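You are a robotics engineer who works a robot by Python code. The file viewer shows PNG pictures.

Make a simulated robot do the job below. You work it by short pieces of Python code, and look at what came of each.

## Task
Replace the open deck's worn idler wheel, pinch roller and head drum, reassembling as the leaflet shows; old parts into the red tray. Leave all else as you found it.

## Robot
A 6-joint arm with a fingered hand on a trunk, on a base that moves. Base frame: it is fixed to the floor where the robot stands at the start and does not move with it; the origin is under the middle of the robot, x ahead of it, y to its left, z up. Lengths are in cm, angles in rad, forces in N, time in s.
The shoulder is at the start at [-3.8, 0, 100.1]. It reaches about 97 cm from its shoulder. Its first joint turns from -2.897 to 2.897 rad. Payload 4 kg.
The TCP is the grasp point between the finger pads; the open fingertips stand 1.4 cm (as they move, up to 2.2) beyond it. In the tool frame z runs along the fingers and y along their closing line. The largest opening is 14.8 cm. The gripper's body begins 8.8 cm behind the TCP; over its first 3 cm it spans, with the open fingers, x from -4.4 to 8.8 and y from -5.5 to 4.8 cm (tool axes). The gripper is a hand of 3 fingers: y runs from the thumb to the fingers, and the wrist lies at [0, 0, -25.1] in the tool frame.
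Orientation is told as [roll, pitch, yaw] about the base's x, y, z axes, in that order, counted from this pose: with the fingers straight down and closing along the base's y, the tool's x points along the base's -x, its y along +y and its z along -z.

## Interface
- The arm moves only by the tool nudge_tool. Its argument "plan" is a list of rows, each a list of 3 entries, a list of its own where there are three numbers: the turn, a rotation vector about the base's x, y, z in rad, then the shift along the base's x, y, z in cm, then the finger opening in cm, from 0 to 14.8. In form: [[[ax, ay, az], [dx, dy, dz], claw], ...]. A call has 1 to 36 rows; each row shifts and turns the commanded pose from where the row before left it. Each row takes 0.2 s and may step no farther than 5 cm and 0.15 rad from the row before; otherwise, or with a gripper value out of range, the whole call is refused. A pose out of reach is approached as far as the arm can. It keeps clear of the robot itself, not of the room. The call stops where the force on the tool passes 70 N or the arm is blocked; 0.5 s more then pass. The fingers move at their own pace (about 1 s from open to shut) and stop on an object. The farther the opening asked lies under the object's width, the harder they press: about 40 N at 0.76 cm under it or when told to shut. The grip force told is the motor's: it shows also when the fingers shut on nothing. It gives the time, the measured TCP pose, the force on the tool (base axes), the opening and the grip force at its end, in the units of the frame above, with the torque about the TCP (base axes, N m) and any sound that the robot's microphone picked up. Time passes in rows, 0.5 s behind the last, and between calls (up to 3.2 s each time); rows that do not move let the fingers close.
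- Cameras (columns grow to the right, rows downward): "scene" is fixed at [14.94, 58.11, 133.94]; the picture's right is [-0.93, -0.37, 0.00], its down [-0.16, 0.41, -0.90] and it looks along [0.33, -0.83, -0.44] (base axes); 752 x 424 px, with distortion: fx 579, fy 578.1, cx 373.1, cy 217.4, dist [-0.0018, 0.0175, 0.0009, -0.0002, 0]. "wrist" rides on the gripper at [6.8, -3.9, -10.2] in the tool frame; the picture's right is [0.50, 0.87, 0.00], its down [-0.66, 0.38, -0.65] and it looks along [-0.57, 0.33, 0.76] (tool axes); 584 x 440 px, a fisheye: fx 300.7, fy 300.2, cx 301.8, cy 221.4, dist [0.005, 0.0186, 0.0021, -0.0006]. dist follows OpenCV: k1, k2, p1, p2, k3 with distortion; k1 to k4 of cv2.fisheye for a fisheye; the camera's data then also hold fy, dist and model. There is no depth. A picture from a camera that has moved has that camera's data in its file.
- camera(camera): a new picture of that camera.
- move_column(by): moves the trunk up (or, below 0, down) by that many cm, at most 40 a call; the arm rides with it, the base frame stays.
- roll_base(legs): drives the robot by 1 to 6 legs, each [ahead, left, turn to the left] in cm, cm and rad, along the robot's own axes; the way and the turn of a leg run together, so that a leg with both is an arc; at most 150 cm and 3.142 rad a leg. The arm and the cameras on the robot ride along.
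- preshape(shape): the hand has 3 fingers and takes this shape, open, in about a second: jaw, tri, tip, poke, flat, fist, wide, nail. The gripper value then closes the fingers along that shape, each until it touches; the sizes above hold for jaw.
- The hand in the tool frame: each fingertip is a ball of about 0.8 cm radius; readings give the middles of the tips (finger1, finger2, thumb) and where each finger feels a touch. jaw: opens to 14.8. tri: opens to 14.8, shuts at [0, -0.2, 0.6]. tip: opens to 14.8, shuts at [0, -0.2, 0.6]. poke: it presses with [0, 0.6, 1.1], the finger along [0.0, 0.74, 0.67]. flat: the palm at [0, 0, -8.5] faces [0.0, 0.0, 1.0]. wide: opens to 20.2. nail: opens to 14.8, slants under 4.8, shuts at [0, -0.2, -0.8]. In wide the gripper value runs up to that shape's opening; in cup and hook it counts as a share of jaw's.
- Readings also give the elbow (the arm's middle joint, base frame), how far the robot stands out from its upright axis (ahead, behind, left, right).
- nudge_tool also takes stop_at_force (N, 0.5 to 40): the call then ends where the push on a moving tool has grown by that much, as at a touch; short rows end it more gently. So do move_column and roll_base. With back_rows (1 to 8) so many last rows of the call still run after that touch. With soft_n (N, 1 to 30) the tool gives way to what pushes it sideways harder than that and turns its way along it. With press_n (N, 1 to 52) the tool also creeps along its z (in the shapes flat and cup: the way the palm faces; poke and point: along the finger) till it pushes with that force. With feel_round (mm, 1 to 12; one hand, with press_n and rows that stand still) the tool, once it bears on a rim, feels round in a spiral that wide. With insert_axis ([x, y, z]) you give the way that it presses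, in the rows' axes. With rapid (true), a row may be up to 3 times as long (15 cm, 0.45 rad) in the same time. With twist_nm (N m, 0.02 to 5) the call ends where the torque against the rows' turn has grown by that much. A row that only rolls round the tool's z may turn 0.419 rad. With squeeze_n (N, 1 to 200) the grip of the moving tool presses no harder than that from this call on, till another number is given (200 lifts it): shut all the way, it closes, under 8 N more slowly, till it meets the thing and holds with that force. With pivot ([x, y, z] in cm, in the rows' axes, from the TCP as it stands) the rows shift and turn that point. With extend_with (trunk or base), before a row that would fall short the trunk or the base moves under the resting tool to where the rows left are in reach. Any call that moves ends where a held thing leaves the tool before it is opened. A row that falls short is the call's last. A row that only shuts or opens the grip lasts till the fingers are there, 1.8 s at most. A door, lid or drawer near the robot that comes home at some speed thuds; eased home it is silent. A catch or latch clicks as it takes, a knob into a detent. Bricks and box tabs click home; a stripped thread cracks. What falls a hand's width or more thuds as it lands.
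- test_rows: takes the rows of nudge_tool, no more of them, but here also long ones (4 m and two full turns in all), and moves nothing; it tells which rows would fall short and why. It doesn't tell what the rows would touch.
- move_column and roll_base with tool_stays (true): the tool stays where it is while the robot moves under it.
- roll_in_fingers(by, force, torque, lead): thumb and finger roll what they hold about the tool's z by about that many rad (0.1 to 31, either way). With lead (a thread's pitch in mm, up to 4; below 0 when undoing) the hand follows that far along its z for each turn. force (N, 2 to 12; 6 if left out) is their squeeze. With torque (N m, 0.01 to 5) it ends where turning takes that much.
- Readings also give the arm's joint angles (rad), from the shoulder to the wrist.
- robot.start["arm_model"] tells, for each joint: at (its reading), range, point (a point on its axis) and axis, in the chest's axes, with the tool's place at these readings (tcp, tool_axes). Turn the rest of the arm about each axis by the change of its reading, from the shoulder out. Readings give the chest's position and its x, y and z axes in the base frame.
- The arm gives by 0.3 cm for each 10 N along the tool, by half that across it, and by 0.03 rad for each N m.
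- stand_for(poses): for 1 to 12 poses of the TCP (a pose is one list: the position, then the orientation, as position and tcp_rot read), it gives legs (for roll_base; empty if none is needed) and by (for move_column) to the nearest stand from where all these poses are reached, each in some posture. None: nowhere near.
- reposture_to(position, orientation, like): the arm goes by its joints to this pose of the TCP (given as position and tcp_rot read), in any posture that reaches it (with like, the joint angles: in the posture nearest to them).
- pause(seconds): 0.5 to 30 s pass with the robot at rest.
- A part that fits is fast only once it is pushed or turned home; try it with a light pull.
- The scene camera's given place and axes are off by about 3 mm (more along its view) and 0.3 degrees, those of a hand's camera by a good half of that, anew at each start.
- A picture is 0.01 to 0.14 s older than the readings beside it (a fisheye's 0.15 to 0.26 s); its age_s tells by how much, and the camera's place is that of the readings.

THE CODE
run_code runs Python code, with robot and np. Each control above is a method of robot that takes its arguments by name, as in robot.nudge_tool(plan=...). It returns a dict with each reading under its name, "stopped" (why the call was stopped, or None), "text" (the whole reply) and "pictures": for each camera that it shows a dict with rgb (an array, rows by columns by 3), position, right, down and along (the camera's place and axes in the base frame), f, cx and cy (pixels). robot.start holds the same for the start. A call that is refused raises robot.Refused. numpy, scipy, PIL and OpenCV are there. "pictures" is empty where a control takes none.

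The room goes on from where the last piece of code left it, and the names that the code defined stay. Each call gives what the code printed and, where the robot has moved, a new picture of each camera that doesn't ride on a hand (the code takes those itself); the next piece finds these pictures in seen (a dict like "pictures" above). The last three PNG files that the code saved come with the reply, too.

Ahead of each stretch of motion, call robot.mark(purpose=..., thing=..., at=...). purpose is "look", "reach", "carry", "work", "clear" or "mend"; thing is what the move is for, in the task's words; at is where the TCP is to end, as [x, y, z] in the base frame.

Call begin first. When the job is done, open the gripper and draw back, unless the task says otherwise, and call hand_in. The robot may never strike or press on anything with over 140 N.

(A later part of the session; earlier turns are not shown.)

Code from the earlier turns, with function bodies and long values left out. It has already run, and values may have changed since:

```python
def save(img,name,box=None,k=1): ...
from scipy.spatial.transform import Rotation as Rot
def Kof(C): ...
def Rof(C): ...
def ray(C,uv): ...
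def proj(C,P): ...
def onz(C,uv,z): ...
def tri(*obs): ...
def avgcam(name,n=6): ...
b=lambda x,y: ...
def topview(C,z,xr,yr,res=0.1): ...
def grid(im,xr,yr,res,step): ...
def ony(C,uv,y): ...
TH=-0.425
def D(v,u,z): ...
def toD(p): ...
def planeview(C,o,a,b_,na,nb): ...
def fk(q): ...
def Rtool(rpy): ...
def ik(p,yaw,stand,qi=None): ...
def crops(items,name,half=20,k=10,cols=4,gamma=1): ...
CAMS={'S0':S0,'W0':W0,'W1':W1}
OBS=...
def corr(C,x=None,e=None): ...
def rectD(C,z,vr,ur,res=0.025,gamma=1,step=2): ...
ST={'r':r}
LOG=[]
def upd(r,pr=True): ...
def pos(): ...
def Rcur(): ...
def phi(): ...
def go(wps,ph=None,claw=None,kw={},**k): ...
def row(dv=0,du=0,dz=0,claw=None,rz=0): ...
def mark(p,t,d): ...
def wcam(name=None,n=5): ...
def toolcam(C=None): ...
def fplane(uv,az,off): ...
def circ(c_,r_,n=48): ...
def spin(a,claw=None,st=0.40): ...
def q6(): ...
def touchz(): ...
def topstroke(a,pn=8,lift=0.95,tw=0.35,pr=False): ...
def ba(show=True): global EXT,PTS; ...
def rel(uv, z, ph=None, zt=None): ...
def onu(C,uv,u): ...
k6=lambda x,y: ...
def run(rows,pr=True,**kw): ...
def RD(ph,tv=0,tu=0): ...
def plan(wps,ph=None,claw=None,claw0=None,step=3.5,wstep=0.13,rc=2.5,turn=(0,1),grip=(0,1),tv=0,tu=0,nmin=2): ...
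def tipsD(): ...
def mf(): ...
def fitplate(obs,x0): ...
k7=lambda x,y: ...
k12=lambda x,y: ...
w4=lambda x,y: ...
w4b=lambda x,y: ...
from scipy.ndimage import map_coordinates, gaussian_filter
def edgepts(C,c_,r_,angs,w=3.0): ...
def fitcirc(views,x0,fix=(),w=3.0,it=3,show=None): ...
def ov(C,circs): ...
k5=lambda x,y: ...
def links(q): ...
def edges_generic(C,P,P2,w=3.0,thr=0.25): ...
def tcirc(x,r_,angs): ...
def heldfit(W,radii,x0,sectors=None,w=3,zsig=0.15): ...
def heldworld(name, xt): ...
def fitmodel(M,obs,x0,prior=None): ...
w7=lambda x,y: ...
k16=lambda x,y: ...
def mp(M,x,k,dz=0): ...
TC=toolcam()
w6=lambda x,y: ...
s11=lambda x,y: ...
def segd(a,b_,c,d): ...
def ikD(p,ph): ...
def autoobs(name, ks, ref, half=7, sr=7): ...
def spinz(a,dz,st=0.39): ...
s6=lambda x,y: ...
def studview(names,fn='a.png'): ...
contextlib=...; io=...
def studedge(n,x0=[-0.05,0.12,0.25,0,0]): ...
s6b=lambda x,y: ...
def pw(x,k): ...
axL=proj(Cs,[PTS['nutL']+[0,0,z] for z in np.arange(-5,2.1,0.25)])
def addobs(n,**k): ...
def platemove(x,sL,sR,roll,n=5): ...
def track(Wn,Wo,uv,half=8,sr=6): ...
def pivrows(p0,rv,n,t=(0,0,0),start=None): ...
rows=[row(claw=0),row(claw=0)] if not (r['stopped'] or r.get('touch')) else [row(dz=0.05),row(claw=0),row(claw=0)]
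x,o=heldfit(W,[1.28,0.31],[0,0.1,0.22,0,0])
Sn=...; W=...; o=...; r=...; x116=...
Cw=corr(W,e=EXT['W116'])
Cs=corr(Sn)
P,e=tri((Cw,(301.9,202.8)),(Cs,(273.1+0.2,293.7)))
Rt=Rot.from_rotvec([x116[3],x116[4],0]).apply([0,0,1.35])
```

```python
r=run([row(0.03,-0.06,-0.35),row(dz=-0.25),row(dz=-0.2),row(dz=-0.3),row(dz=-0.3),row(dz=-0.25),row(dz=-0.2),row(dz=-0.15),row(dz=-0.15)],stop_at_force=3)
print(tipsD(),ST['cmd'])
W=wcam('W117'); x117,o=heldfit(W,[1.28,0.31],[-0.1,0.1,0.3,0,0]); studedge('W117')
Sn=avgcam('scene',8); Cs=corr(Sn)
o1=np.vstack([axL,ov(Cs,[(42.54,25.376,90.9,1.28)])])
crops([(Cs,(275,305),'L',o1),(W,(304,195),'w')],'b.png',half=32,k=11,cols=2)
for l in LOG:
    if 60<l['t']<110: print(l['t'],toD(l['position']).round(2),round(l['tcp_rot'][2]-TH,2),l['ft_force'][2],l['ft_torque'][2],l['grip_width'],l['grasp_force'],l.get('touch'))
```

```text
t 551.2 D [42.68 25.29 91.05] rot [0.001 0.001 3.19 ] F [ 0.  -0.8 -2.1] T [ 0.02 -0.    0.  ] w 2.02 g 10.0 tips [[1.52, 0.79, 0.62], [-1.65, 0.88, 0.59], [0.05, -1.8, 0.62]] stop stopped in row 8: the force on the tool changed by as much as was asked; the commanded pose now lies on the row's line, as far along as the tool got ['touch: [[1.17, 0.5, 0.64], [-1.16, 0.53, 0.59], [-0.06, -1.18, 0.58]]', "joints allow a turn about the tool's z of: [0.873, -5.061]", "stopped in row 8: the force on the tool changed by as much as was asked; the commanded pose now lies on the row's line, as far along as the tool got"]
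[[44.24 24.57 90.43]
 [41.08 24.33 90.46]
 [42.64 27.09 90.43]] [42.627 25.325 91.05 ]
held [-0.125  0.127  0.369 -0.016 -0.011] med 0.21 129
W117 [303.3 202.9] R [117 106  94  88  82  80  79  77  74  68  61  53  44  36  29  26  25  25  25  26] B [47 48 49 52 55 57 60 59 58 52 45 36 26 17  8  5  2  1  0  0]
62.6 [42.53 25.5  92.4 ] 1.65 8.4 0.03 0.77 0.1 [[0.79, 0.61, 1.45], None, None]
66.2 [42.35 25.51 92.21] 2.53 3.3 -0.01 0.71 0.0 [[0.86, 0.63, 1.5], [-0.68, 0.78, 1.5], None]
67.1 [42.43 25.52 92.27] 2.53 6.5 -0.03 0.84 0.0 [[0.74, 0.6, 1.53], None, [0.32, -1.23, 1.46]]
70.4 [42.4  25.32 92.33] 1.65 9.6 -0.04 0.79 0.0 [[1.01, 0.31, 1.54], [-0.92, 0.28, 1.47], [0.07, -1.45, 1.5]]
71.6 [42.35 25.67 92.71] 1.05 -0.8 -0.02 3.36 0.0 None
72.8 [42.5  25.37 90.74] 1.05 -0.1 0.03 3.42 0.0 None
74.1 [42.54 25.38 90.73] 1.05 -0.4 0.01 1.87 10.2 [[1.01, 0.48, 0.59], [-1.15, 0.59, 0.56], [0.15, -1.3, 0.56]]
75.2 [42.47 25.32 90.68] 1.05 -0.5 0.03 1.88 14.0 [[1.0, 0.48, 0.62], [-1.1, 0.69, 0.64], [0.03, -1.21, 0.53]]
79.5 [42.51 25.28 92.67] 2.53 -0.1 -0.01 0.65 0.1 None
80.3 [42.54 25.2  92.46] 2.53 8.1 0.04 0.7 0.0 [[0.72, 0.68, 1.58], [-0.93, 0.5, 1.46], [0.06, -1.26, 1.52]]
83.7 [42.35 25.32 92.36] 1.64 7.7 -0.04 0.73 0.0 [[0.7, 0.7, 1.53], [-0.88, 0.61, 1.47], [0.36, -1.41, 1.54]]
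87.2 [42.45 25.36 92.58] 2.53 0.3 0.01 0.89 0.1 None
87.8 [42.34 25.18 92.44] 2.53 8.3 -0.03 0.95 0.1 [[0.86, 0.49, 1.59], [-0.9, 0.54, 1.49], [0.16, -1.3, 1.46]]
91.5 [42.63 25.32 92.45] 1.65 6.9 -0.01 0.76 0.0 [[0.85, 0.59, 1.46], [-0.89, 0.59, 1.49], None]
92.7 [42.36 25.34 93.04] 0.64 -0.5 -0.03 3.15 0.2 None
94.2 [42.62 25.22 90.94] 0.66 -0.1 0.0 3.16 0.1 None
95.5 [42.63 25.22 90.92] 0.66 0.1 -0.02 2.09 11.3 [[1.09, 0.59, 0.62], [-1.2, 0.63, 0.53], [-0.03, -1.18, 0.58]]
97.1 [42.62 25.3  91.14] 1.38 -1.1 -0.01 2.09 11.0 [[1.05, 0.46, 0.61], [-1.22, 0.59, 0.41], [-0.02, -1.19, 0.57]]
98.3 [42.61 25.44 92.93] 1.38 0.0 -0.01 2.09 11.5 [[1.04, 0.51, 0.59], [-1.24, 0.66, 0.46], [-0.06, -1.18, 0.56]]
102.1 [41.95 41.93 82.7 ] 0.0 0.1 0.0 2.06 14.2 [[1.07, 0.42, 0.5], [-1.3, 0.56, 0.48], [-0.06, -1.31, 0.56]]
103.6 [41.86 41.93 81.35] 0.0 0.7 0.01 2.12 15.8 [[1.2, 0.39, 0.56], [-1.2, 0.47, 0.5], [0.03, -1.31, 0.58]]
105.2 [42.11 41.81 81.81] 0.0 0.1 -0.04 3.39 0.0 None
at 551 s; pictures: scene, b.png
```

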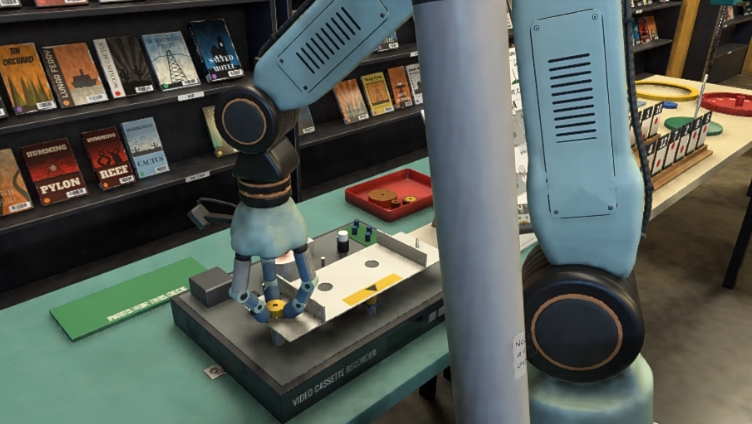

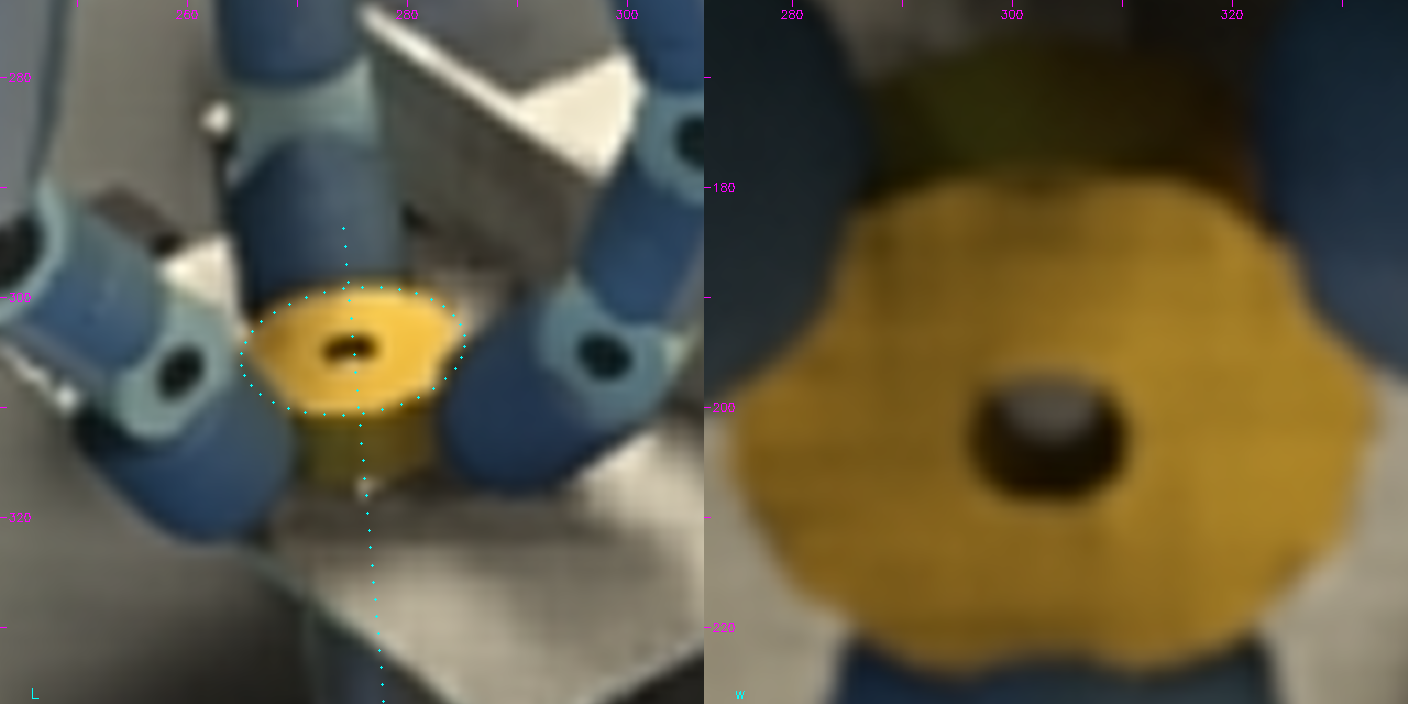

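```python
for l in LOG:
    if 105<l['t']<160: print(l['t'],toD(l['position']).round(2),round(l['tcp_rot'][2]-TH,2),round(l['joint angles'][6],2),l['ft_force'][2],l['ft_torque'][2],l['grip_width'],l['grasp_force'],l['fingertips'],l.get('touch'))
for k in CAMS:
    if k[0]=='W' and 'r' in CAMS[k] and CAMS[k]['r']['t']<160: print(k,CAMS[k]['r']['t'],end='; ')
```

```text
105.2 [42.11 41.81 81.81] 0.0 -0.59 0.1 -0.04 3.39 0.0 [[2.11, 1.15, 0.48], [-2.15, 1.19, 0.66], [0.04, -2.5, 0.5]] None
110.6 [42.39 -1.59 93.65] -2.5 0.47 0.9 0.02 3.39 0.0 [[2.11, 1.15, 0.48], [-2.15, 1.19, 0.66], [0.04, -2.5, 0.5]] None
112.1 [42.46 -1.42 90.87] -2.5 0.46 0.5 0.03 3.39 0.1 [[2.11, 1.15, 0.48], [-2.15, 1.19, 0.66], [0.05, -2.44, 0.51]] [None, None, [0.32, -3.98, -0.76]]
113.5 [42.5  -1.45 90.76] -2.5 0.46 -0.1 -0.04 2.15 22.0 [[1.6, 0.82, 0.44], [-1.61, 0.88, 0.58], [-0.01, -1.5, 0.56]] [[1.15, 0.71, 0.57], [-1.2, 0.62, 0.48], [-0.08, -1.09, 0.5]]
114.7 [42.5  -1.45 90.78] -2.38 0.35 -0.5 -0.08 2.1 21.9 [[1.5, 0.79, 0.51], [-1.61, 0.79, 0.61], [-0.01, -1.5, 0.56]] [[1.11, 0.74, 0.52], [-1.24, 0.7, 0.5], [-0.14, -1.11, 0.52]]
116.2 [42.37 -1.57 90.67] -1.81 -0.22 0.8 -0.03 2.1 22.3 [[1.4, 0.89, 0.51], [-1.7, 0.81, 0.59], [-0.01, -1.5, 0.56]] [[1.02, 0.82, 0.51], [-1.26, 0.5, 0.63], [-0.12, -1.12, 0.45]]
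120.0 [42.48 -1.6  92.44] 1.47 2.77 0.0 -0.04 0.73 0.0 [[0.95, 0.6, 0.62], [-0.98, 0.59, 0.56], [0.09, -1.21, 0.61]] None
120.9 [42.45 -1.58 92.1 ] 1.47 2.77 8.1 -0.02 0.8 0.1 [[0.95, 0.6, 0.62], [-0.98, 0.59, 0.56], [0.09, -1.21, 0.61]] [[0.81, 0.55, 1.51], [-0.77, 0.57, 1.53], [0.04, -1.34, 1.46]]
124.4 [42.51 -1.56 92.23] 0.89 -2.93 6.5 -0.02 1.02 0.2 [[0.93, 0.68, 0.48], [-0.92, 0.93, 0.48], [0.03, -1.11, 0.57]] [[0.94, 0.31, 1.36], [-0.89, 0.37, 1.47], [0.34, -1.24, 1.52]]
128.3 [42.54 -1.54 92.23] 1.47 2.77 -0.5 0.04 0.76 0.0 [[1.07, 0.61, 0.64], [-1.17, 0.61, 0.59], [0.02, -1.27, 0.63]] None
129.2 [42.5  -1.46 92.13] 1.48 2.77 10.0 0.0 0.78 0.0 [[1.07, 0.61, 0.64], [-1.17, 0.61, 0.59], [0.02, -1.27, 0.63]] [[0.9, 0.5, 1.47], [-0.9, 0.64, 1.52], [0.33, -1.4, 1.56]]
132.7 [42.67 -1.5  92.29] 0.89 -2.91 9.0 -0.04 0.67 0.0 [[0.93, 0.64, 0.59], [-0.88, 0.6, 0.6], [0.02, -1.25, 0.68]] [[0.74, 0.59, 1.59], [-0.72, 0.5, 1.54], [0.14, -1.42, 1.53]]
134.1 [42.61 -1.6  92.96] -0.26 -1.77 -0.5 0.03 3.04 0.1 [[1.98, 1.27, 0.58], [-1.94, 1.16, 0.6], [-0.05, -2.33, 0.59]] None
137.2 [42.59 -1.32 92.37] 1.52 2.72 -0.6 -0.01 1.29 0.0 [[1.23, 0.69, 0.59], [-1.25, 0.66, 0.55], [0.01, -1.45, 0.59]] None
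138.2 [42.52 -1.76 91.98] 1.52 2.72 14.8 0.01 1.36 0.2 [[1.18, 0.66, 0.38], [-1.25, 0.66, 0.55], [0.01, -1.45, 0.59]] [[0.88, 0.49, 1.39], [-1.15, 0.59, 1.31], [-0.06, -1.39, 1.22]]
141.5 [42.71 -1.43 92.34] 0.84 -2.87 17.1 -0.06 1.24 0.0 [[1.24, 0.74, 0.61], [-1.32, 0.61, 0.58], [0.01, -1.45, 0.59]] [[1.14, 0.46, 1.52], None, None]
145.2 [42.6  -1.56 92.34] 1.52 2.72 6.1 0.02 1.28 0.1 [[1.24, 0.74, 0.61], [-1.32, 0.61, 0.58], [0.01, -1.45, 0.59]] [[1.13, 0.66, 1.49], None, None]
146.1 [42.51 -1.63 92.3 ] 1.52 2.73 11.4 -0.01 1.33 0.0 [[1.19, 0.69, 0.54], [-1.32, 0.61, 0.58], [0.01, -1.45, 0.59]] [[1.03, 0.62, 1.46], None, None]
149.4 [42.69 -1.48 92.27] 0.83 -2.86 15.3 -0.04 1.22 0.1 [[1.43, 0.61, 0.71], [-1.32, 0.61, 0.58], [0.02, -1.23, 0.51]] [[1.16, 0.7, 1.59], None, [-0.09, -1.29, 1.28]]
150.9 [42.59 -1.46 93.05] -0.29 -1.73 -0.4 -0.03 3.0 0.0 [[2.01, 1.21, 0.64], [-2.06, 1.19, 0.63], [-0.04, -2.3, 0.58]] None
152.1 [42.43 -1.49 90.96] -0.28 -1.74 0.3 0.06 2.98 0.1 [[1.99, 1.13, 0.72], [-2.06, 1.19, 0.63], [-0.04, -2.3, 0.58]] [[3.6, 2.64, -0.5], None, None]
153.2 [42.41 -1.51 90.92] -0.28 -1.74 -0.4 0.03 1.97 11.5 [[1.42, 0.91, 0.52], [-1.6, 0.99, 0.58], [-0.05, -1.65, 0.67]] [[0.98, 0.49, 0.5], [-1.19, 0.56, 0.62], [0.06, -1.17, 0.59]]
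155.1 [42.53 -1.59 91.31] 0.37 -2.41 -0.4 0.03 1.98 11.1 [[1.33, 0.76, 0.53], [-1.53, 0.83, 0.56], [0.0, -1.72, 0.56]] [[1.07, 0.47, 0.49], [-1.25, 0.52, 0.67], [0.05, -1.29, 0.6]]
156.3 [42.6  -1.4  92.98] 0.37 -2.4 -0.2 -0.03 1.97 11.2 [[1.33, 0.76, 0.53], [-1.53, 0.83, 0.56], [0.0, -1.72, 0.56]] [[0.99, 0.4, 0.42], [-1.22, 0.53, 0.53], [-0.04, -1.35, 0.66]]
W2 5.5; W3 7.9; W4 47.9; W5 71.6; W6 92.7; W7 102.1; W8 110.6; W9 134.1; W10 150.9;
at 551 s; pictures: none, as the robot has not moved
```

```python
mark('work','yellow nut',(42.55,25.35,92.3))
r=run([row(claw=3.0)],pr=False); print(r.get('touch'))
rows=[row(-0.03,-0.01,0.8),row(-0.03,-0.01,1.0),row(dz=0.2,claw=2.2)]+spin(4.85,claw=1.25)+[row(dz=-0.45,claw=1.25)]
r=run(rows); print(q6(),tipsD())
def drive(a,pn=14,tw=0.14):
    r=run([row(),row(),row()],press_n=pn,pr=False); print('on',pos().round(2),r['ft_force'],touchz())
    r=run(spin(a),press_n=pn,twist_nm=tw); print(q6(),touchz())
    return r
r=drive(-5.55)
Sn=avgcam('scene',8); Cs=corr(Sn); W=wcam('W118')
crops([(Cs,(275,305),'L',o1),(W,(304,185),'w')],'b.png',half=36,k=10,cols=2)
```

```text
None
t 556.2 D [42.64 25.32 92.58] rot [0.    0.    1.752] F [-0.7  0.7  0.3] T [ 0.01 -0.   -0.02] w 1.3 g 0.0 tips [[1.15, 0.73, 0.58], [-1.15, 0.69, 0.68], [0.08, -1.37, 0.52]] stop None ["joints allow a turn about the tool's z of: [5.76, -0.175]"]
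-2.756 [[42.13 24.06 92.  ]
 [41.76 26.33 91.9 ]
 [44.   25.49 92.06]]
on [42.59 25.2  92.26] [-1.5, -2.1, 14.7] [90.96 90.89 90.96]
t 560.3 D [42.61 25.39 92.2 ] rot [-0.004  0.006  2.494] F [ 0.1  1.2 14.5] T [-0.17 -0.04  0.03] w 1.19 g 0.0 tips [[1.21, 0.67, 0.63], [-1.17, 0.62, 0.62], [0.08, -1.37, 0.52]] stop None ['touch: [[0.93, 0.72, 1.49], [-1.23, 0.45, 1.5], -]', "joints allow a turn about the tool's z of: [0.175, -5.76]"]
2.8 [90.71 90.69]
at 560 s; pictures: scene, b.png
```

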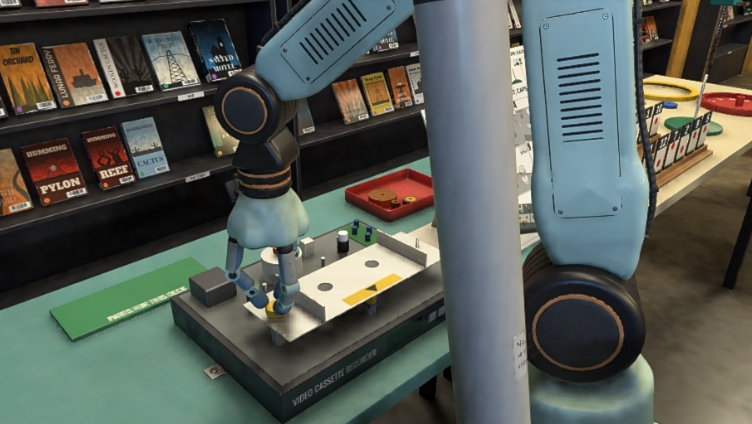

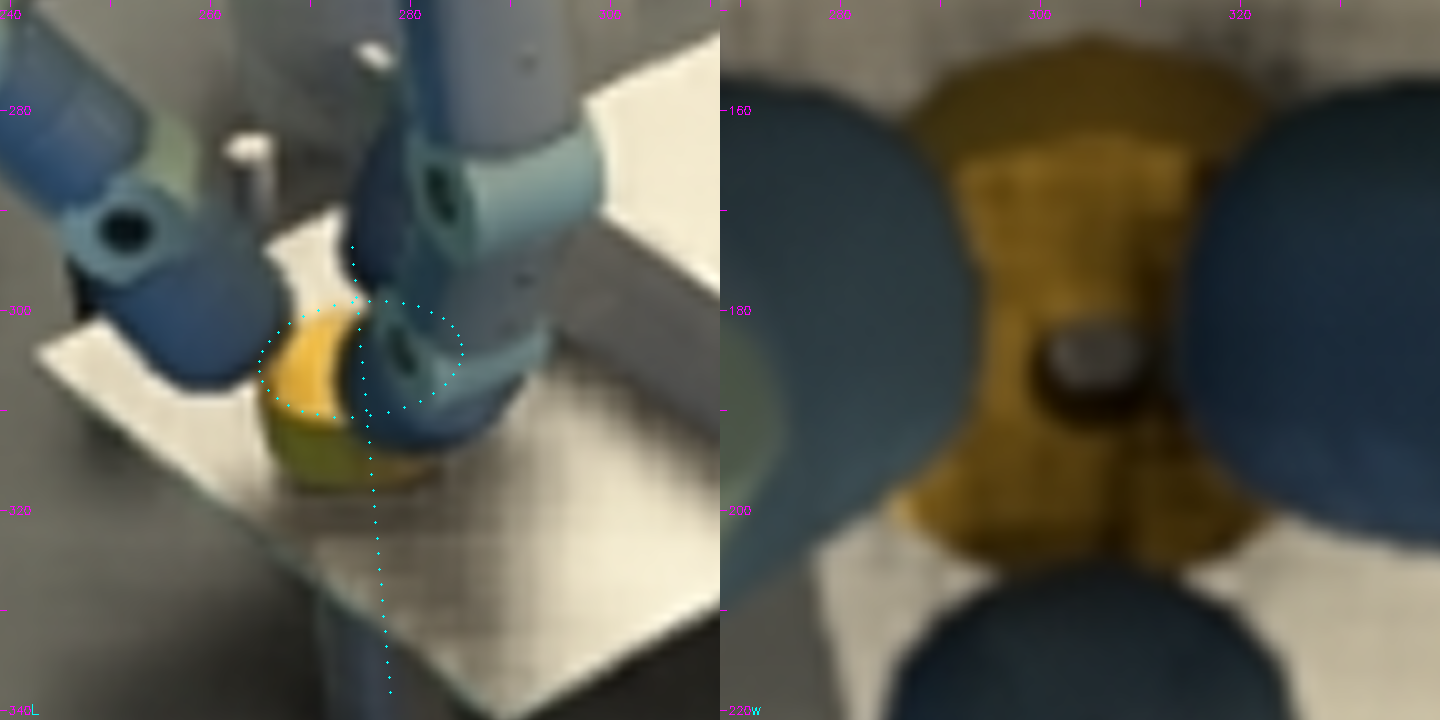

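```python
studedge('W118',[0.05,0.08,1.5,0,0])
def back(a=5.55,lift=1.15):
    return run([row(dz=lift)]+spin(a)+[row(dz=-(lift-0.55))],pr=False)
r=back(); print(pos(),q6(),r.get('touch'))
r=drive(-5.55,tw=0.12)
Sn=avgcam('scene',8); Cs=corr(Sn); W=wcam('W119'); studedge('W119',[0.05,0.08,1.5,0,0])
o1=np.vstack([axL,ov(Cs,[(42.54,25.376,90.6,1.28)])])
crops([(Cs,(275,305),'L',o1),(W,(304,185),'w')],'b.png',half=36,k=10,cols=2)
```

```text
W118 [305.2 184.2] R [ 99 100  99  96  92  84  77  70  64  61  59  59  59  59  59  59  57  53  46  37] B [21 23 26 29 32 34 36 38 40 42 44 46 47 47 48 47 45 40 33 22]
[42.489 25.443 92.35 ] -2.763 None
on [42.54 25.18 92.13] [-3.8, -3.0, 15.7] [90.73]
t 568.3 D [42.66 25.39 92.09] rot [-0.006  0.005  2.493] F [ 1.   1.6 13.8] T [-0.09 -0.07  0.03] w 1.29 g 0.0 tips [[1.16, 0.69, 0.58], [-1.31, 0.68, 0.52], [0.08, -1.37, 0.52]] stop None ['touch: [[1.13, 0.73, 1.44], [-1.33, 0.43, 1.47], -]', "joints allow a turn about the tool's z of: [0.175, -5.76]"]
2.793 [90.65 90.61]
W119 [304.1 184.6] R [102 102  97  92  82  74  72  70  74  78  80  82  82  83  81  79  74  68  59  50] B [22 24 25 26 26 27 32 38 46 54 58 61 62 63 61 59 55 50 40 31]
at 568 s; pictures: scene, b.png
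```

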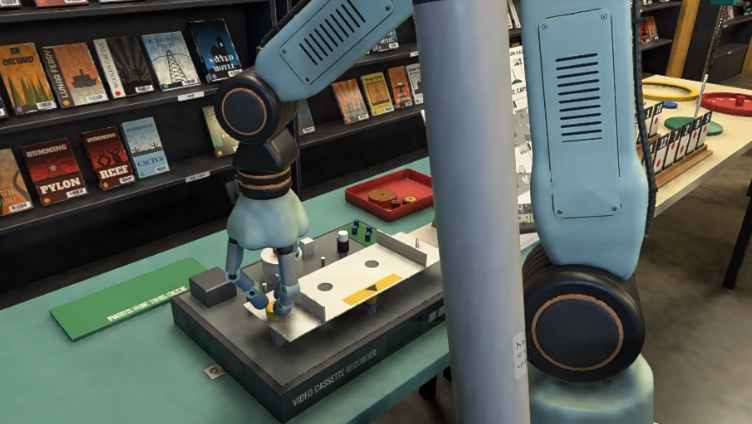

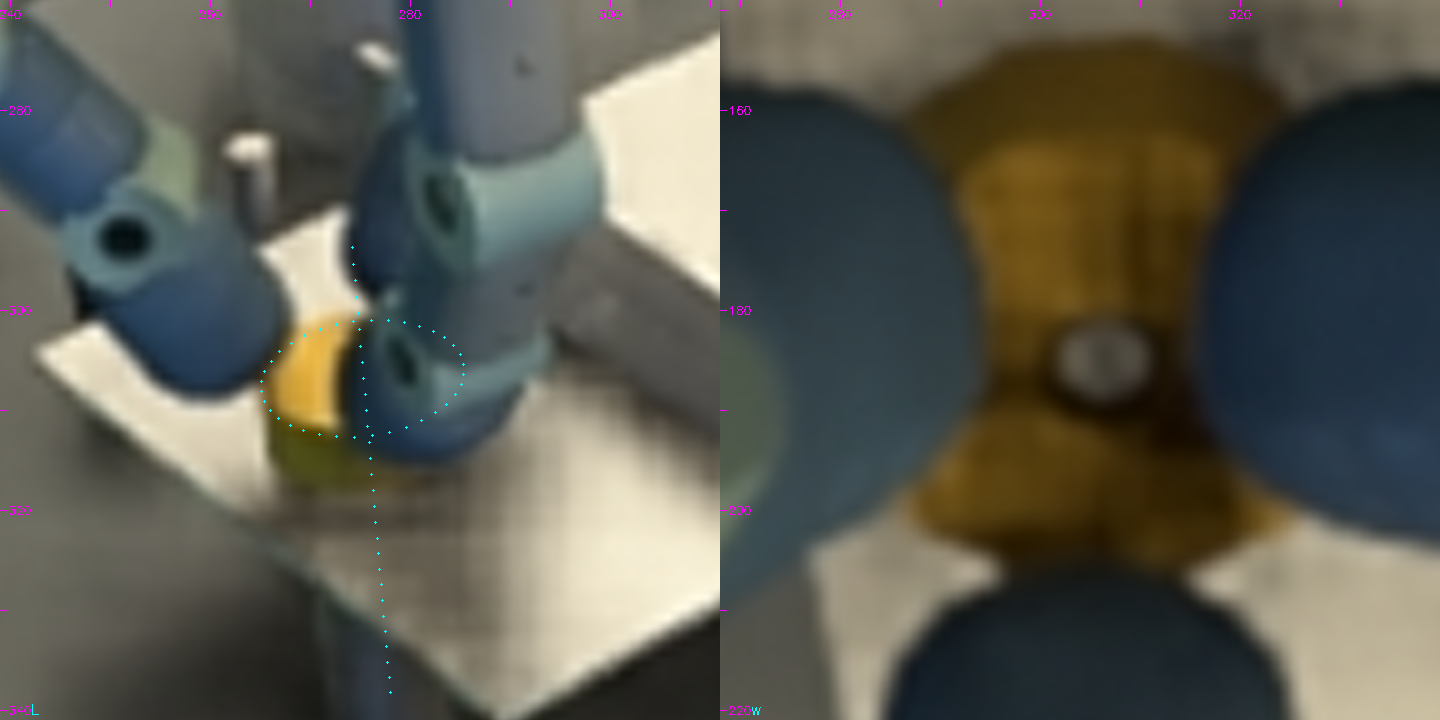

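```python
r=back(); print(pos(),q6(),r.get('touch'))
r=run([row(),row(),row()],press_n=15,pr=False); print('on',pos().round(2),r['ft_force'],touchz())
r=run(spin(-5.5,st=0.3),press_n=15,twist_nm=0.085); print(q6(),touchz(),phi())
Sn=avgcam('scene',8); Cs=corr(Sn); W=wcam('W120')
crops([(Cs,(275,305),'L',o1),(W,(304,185),'w')],'b.png',half=36,k=10,cols=2)
```

```text
[42.513 25.366 92.19 ] -2.747 None
on [42.46 25.43 92.02] [-1.8, -0.4, 14.9] [90.77 90.79 90.71]
t 577.3 D [42.57 25.33 91.91] rot [0.003 0.005 2.543] F [-1.3 -2.5 14.1] T [-0.13 -0.01  0.05] w 1.31 g 0.0 tips [[1.32, 0.69, 0.62], [-1.21, 0.73, 0.6], [-0.06, -1.5, 0.59]] stop None ['touch: [[1.17, 0.56, 1.31], [-1.07, 0.46, 1.35], [-0.07, -1.31, 1.24]]', "joints allow a turn about the tool's z of: [0.175, -5.76]"]
2.751 [90.61 90.56 90.67] 2.5429999999999997
at 577 s; pictures: scene, b.png
```

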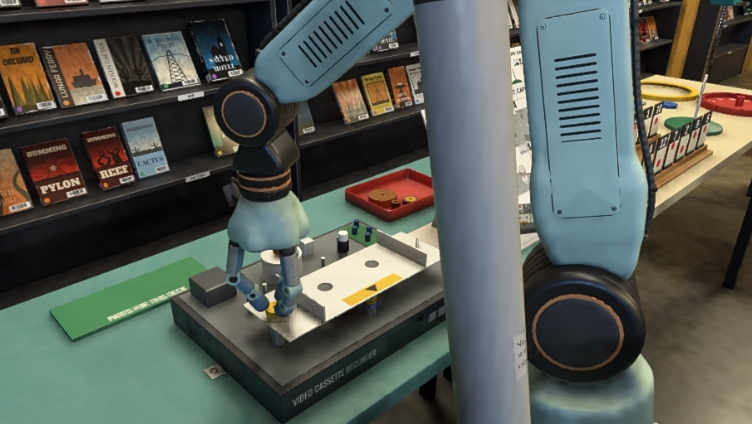

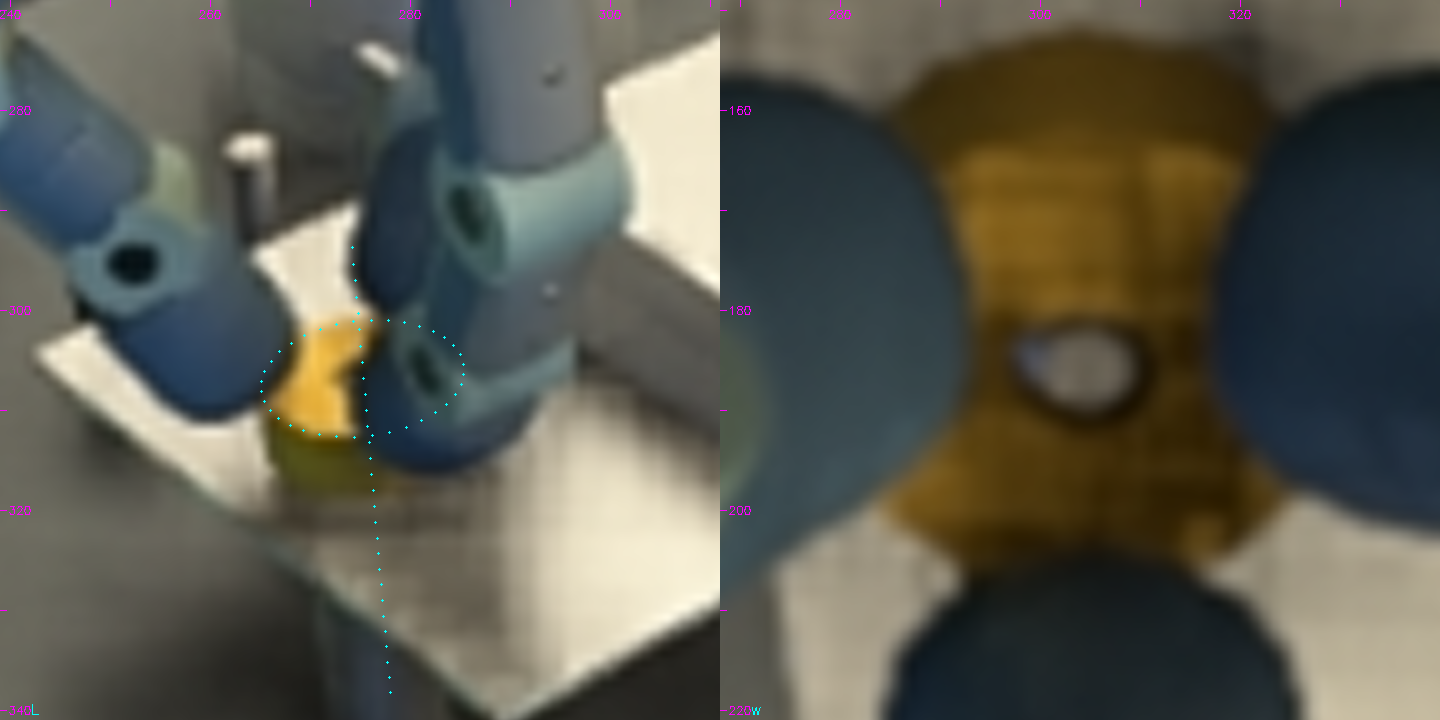

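```python
def near(n,key):
    C=corr(CAMS[n],e=EXT.get(n)); return proj(C,PTS[key])[0]
its=[(CAMS['W3'],near('W3','nutL'),'W3 seated'),(CAMS['W8'],near('W8','nutR'),'W8 seated'),(CAMS['W118'],(305.5,186),'1'),(CAMS['W119'],(306,185.5),'2'),(CAMS['W120'],(304.5,186),'3')]
crops(its,'a.png',half=10,k=16,cols=5,gamma=0.7)
print([ (n,toD(CAMS[n]['r']['position']).round(1)) for n in ('W3','W8')])
crops([(CAMS['S0'],(273,309),'S0'),(Cs,(273,309),'now')],'b.png',half=14,k=22,cols=2)
```

```text
[('W3', array([42.6, 25.5, 90.7])), ('W8', array([42.4, -1.6, 93.6]))]
at 577 s; pictures: a.png, b.png
```

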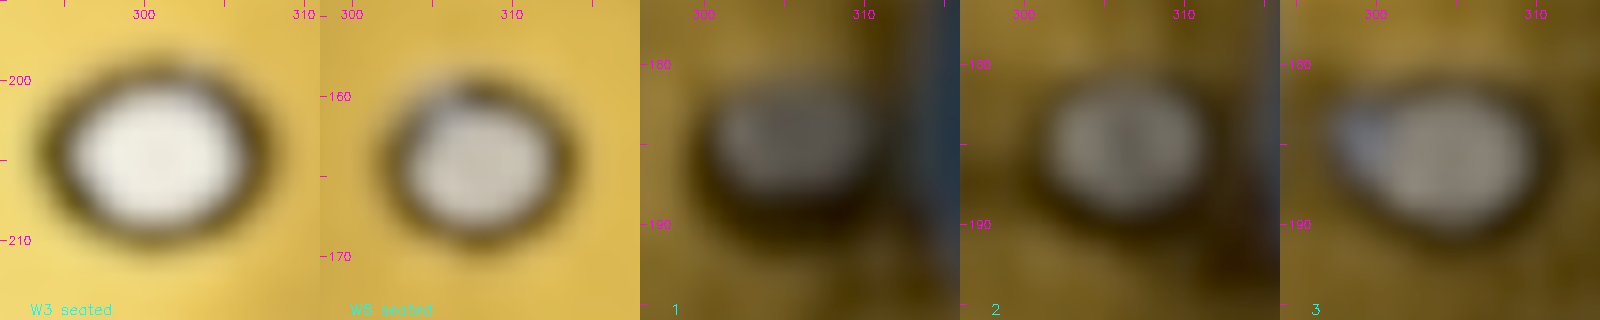

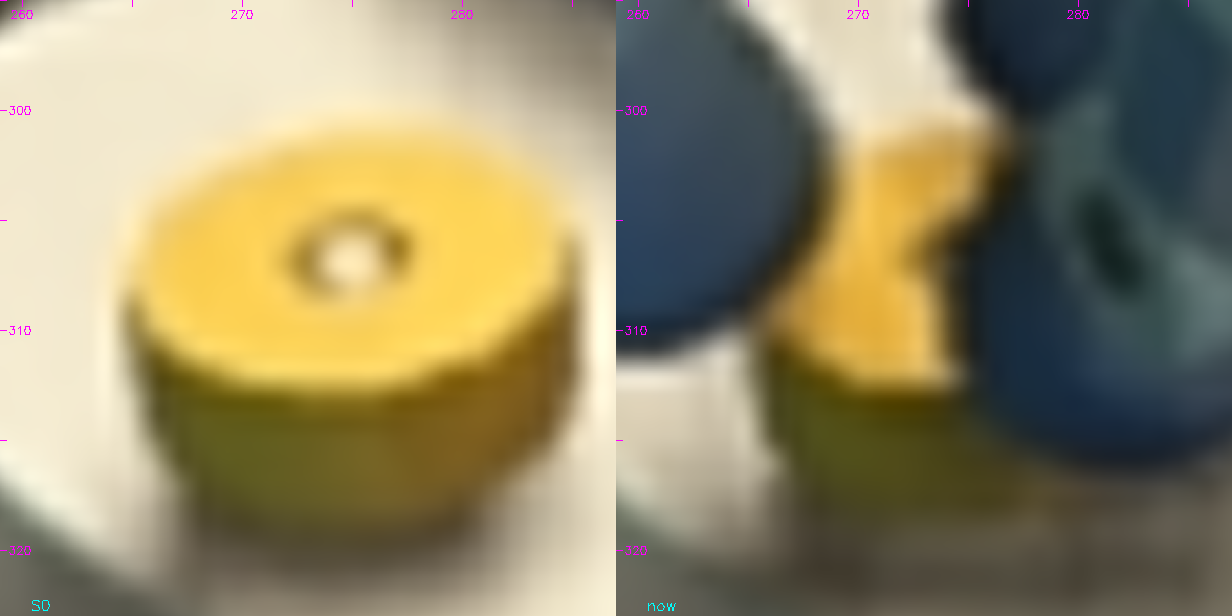

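```python
print(ST['cmd'])
z0=ST['cmd'][2]
rows=[row(dz=92.9-z0)]+spin(3.04,claw=3.0)
rows[1][2]=1.8
r=run(rows); c=ST['cmd']; print(c)
r=run([row(42.56-c[0],25.37-c[1],-0.8),row(dz=-0.7),row(dz=-0.4),row(dz=90.78-c[2]+1.9)],stop_at_force=3); print(tipsD())
if not r['stopped'] or pos()[2]<90.95:
    r=run([row(claw=0),row(claw=0)],squeeze_n=22); print(tipsD(),touchz(),r['ft_torque'])
W=wcam('W121'); crops([(W,(304,200),'w')],'b.png',half=40,k=10,cols=1)
```

```text
[42.55  25.354 91.46 ]
t 579.6 D [42.51 25.35 92.95] rot [ 0.003  0.001 -0.702] F [ 0.2 -0.8  0. ] T [0.01 0.06 0.  ] w 2.9 g 0.1 tips [[2.05, 1.14, 0.6], [-2.01, 1.12, 0.6], [-0.02, -2.28, 0.58]] stop None ["joints allow a turn about the tool's z of: [3.316, -2.618]"]
[42.539 25.354 92.913]
t 580.9 D [42.51 25.52 90.65] rot [ 0.003  0.    -0.706] F [-0.1  0.4  0.2] T [ 0.01 -0.02  0.01] w 2.9 g 0.0 tips [[2.05, 1.14, 0.6], [-2.01, 1.12, 0.6], [-0.02, -2.28, 0.58]] stop None ["joints allow a turn about the tool's z of: [3.316, -2.618]"]
[[41.69 27.72 90.05]
 [44.77 25.07 90.05]
 [41.05 23.77 90.06]]
t 582.0 D [42.51 25.51 90.6 ] rot [ 0.001  0.    -0.706] F [ 0.1 -0.5 -0.2] T [0.   0.01 0.01] w 2.17 g 15.6 tips [[1.46, 0.86, 0.5], [-1.49, 0.84, 0.51], [0.02, -1.86, 0.51]] stop None ['mean force: [0.4, -0.23, 0.33]', 'touch: [[1.08, 0.51, 0.53], [-1.06, 0.65, 0.41], [-0.01, -1.33, 0.53]]', "joints allow a turn about the tool's z of: [3.316, -2.618]"]
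[[41.96 27.11 90.1 ]
 [44.19 25.18 90.09]
 [41.29 24.11 90.09]] [90.07 90.19 90.07] [0.01, 0.01, 0.01]
at 582 s; pictures: scene, b.png
```

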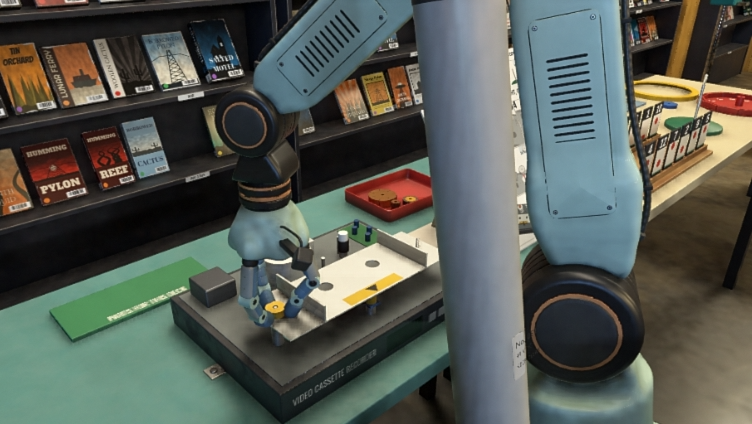

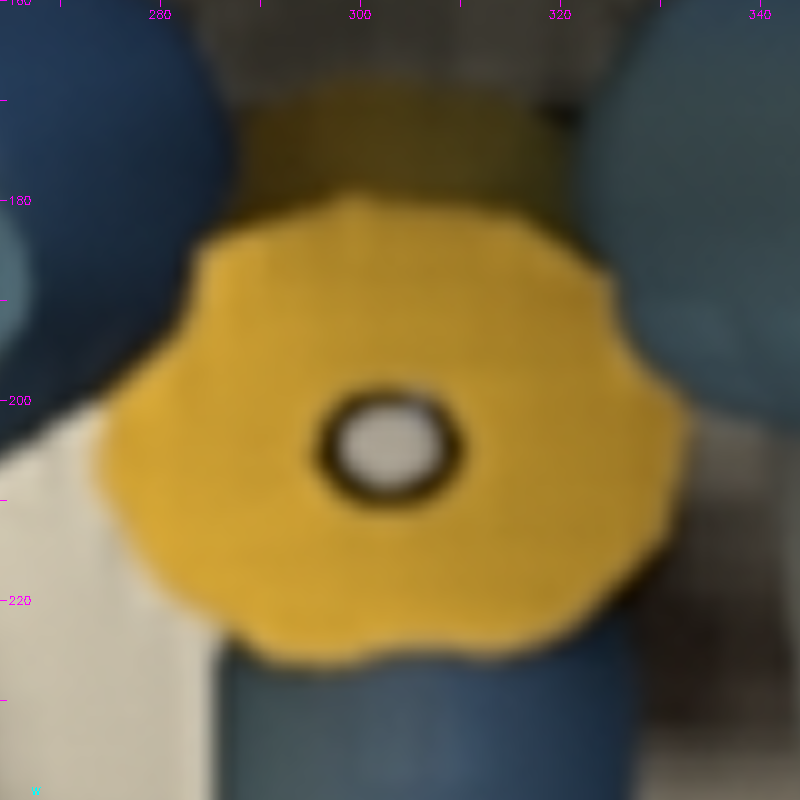

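```python
r=run([row(rz=-0.07) for _ in range(8)],twist_nm=0.15); print(r['ft_torque'],phi())
W=wcam('W122')
def studoff(n,x0=[0,0.05,0.15,0,0]):
    Wn=CAMS[n]
    with contextlib.redirect_stdout(io.StringIO()):
        xk,o=heldfit(Wn,[1.28],x0,zsig=0.01,w=3)
    c=proj(TC,xk[:3])[0]; g=Wn['rgb'].astype(float); lum=g@[0.4,0.5,0.1]
    X,Y=np.meshgrid(np.arange(-9,9.01,0.25),np.arange(-9,9.01,0.25))
    # ring: darkest radius along rays, fitted ellipse centre; stud: blue-channel centroid
    Bc=map_coordinates(g[...,2],[c[1]+Y,c[0]+X],order=1); R_=map_coordinates(g[...,0],[c[1]+Y,c[0]+X],order=1)
    w=np.clip(Bc-0.6*Bc.max(),0,None); sc=np.array([(w*X).sum(),(w*Y).sum()])/w.sum()
    yel=R_-Bc; m=(yel<0.55*np.median(yel[np.hypot(X,Y)>8.3])); hc=np.array([X[m].mean(),Y[m].mean()])
    print(n,'stud-hole',(sc-hc).round(2),c.round(1)); return sc-hc
for n in ('W3','W121','W122'): studoff(n)
crops([(CAMS['W121'],(304,200),'w'),(W,(304,200),'w')],'b.png',half=36,k=10,cols=2)
```

```text
t 584.1 D [42.74 25.47 90.71] rot [ 0.     0.008 -1.267] F [2.3 1.7 0.4] T [ 0.02 -0.    0.05] w 2.14 g 22.0 tips [[1.37, 0.82, 0.4], [-1.49, 0.84, 0.51], [0.0, -1.74, 0.48]] stop None ['touch: [[1.07, 0.49, 0.51], [-1.1, 0.6, 0.49], [0.01, -1.29, 0.46]]', "joints allow a turn about the tool's z of: [2.618, -3.142]"]
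[0.02, -0.01, 0.05] -1.267
W3 stud-hole [-0.02  0.18] [300.8 204.7]
W121 stud-hole [-0.12 -0.11] [302.9 205. ]
W122 stud-hole [-3.01  0.37] [302.6 204.2]
at 584 s; pictures: scene, b.png
```

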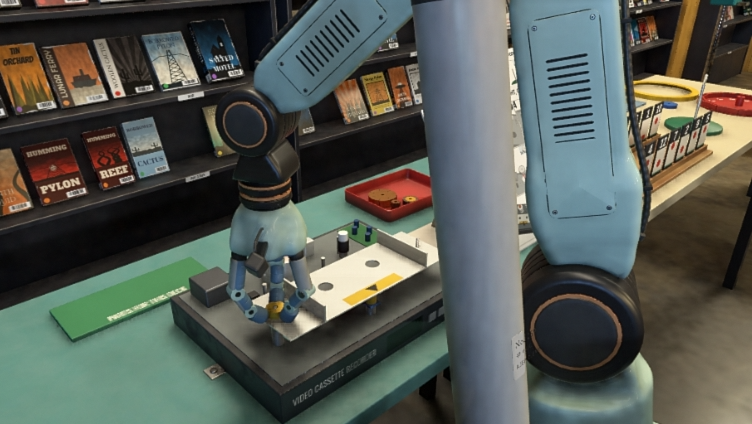

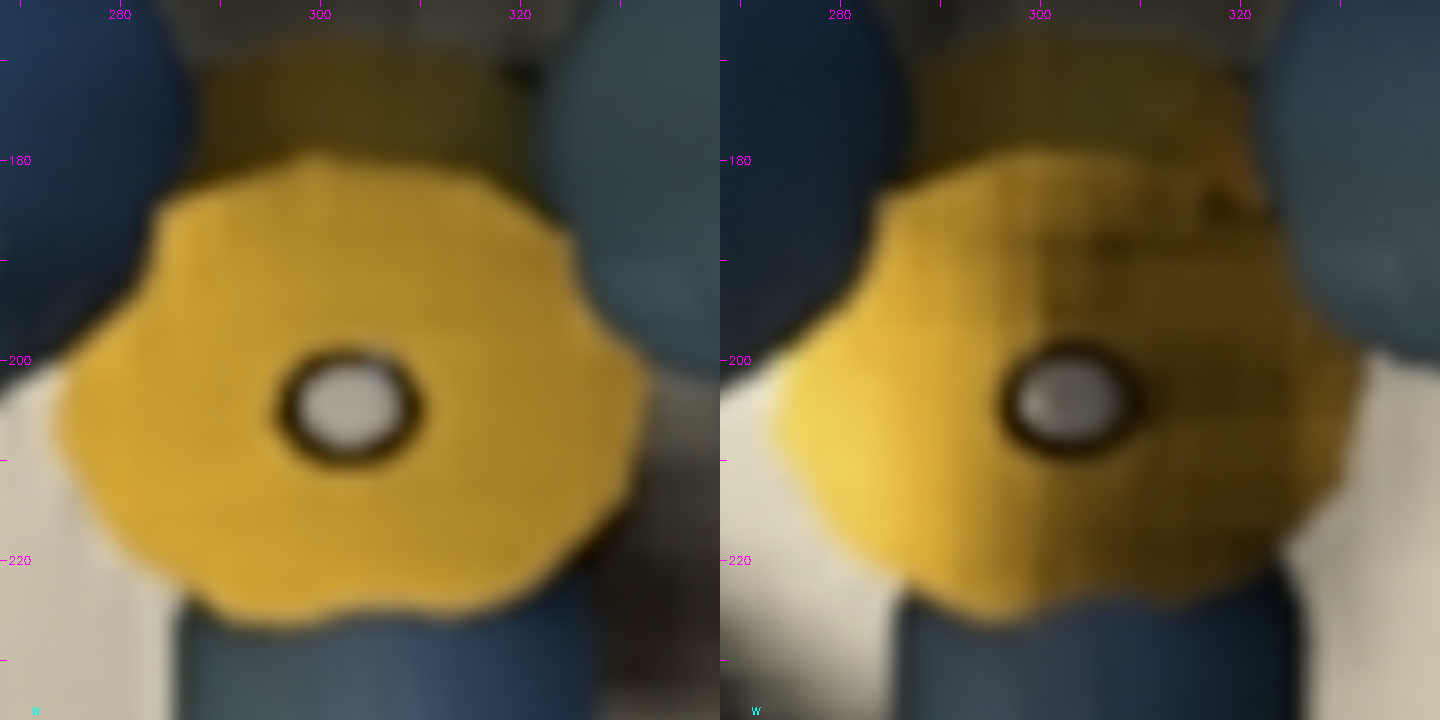

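```python
def sidestroke(a=0.58,op=3.0,tw=0.13):
    r=run([row(claw=op)],pr=False)
    r=run([row(rz=a/2,claw=op),row(rz=a/2,claw=op),row(claw=0),row(claw=0)],pr=False); t0=r['ft_torque'][2]
    r=run([row(rz=-a/7) for _ in range(7)],twist_nm=tw,pr=False)
    print('side',round(phi(),2),pos().round(2),'Tz',t0,'->',r['ft_torque'][2],'F',toD(r['ft_force']).round(1),r['stopped'],r.get('touch'),[l for l in r['text'].split('\n') if 'heard' in l],r['t'])
    return r
for i in range(4):
    r=sidestroke()
    if r['stopped'] or r['ft_torque'][2]>0.11: break
W=wcam('W123'); crops([(W,(304,200),'w')],'b.png',half=36,k=10,cols=1)
```

```text
side -1.26 [42.6  25.34 90.7 ] Tz 0.01 -> 0.03 F [ 1.  -4.4  0.6] None [[1.14, 0.56, 0.46], [-0.96, 0.67, 0.49], [0.11, -1.21, 0.57]] [] 588.8
side -1.27 [42.53 25.52 90.69] Tz -0.03 -> 0.0 F [-0.2 -0.2 -2.6] None [[0.88, 0.65, 0.46], [-1.16, 0.55, 0.5], [-0.13, -1.29, 0.46]] [] 594.5
side -1.26 [42.59 25.4  90.64] Tz 0.01 -> 0.03 F [ 1.   1.4 -0.8] None [[1.13, 0.69, 0.39], [-1.22, 0.61, 0.5], [-0.1, -1.24, 0.5]] [] 599.4
side -1.27 [42.51 25.53 90.69] Tz -0.01 -> 0.06 F [ 2.6 -3.2  0.1] None [[1.01, 0.6, 0.48], [-1.14, 0.65, 0.48], [0.08, -1.37, 0.58]] [] 603.9
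at 604 s; pictures: scene, b.png
```

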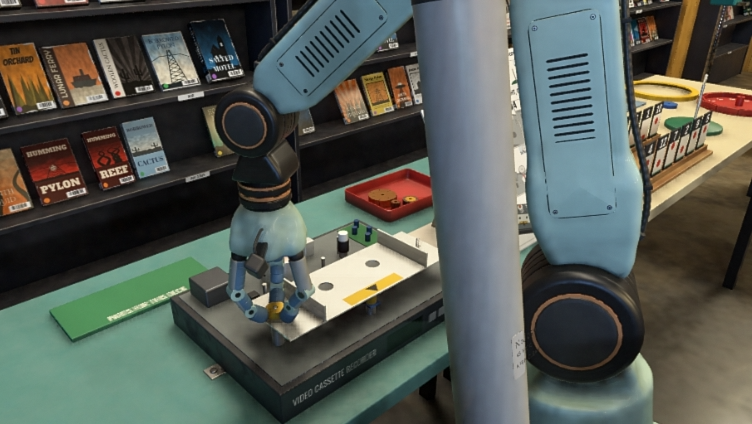

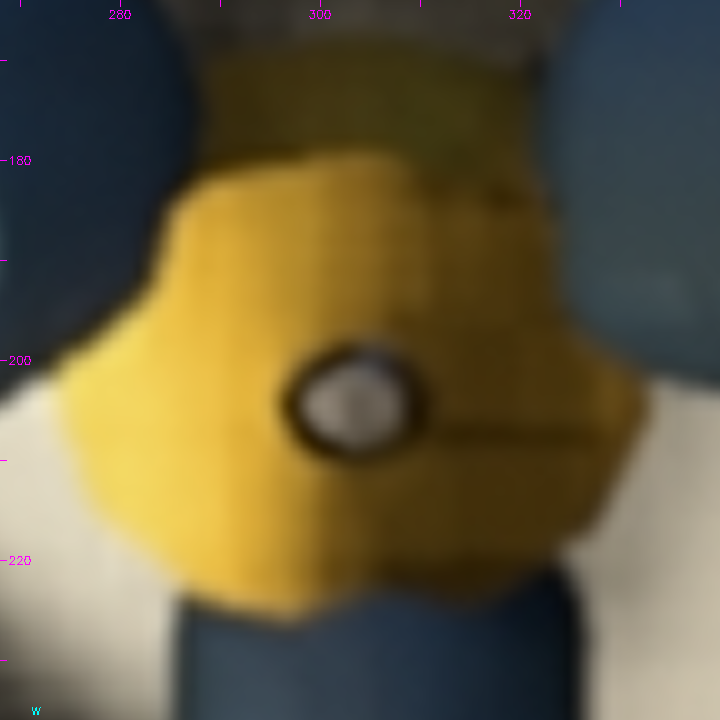

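```python
r=sidestroke()
W=wcam('W124'); crops([(CAMS['W123'],(304,200),'w'),(W,(304,200),'w')],'b.png',half=36,k=10,cols=2)
```

```text
side -1.17 [42.55 25.53 90.6 ] Tz -0.1 -> 0.15 F [-1.3  1.3  0. ] stopped in row 7: the torque grew by the amount asked; the commanded pose is now the measured one [[1.09, 0.79, 1.17], [-1.04, 0.9, 0.53], [-0.1, -1.16, 0.49]] [] 609.3
at 609 s; pictures: scene, b.png
```

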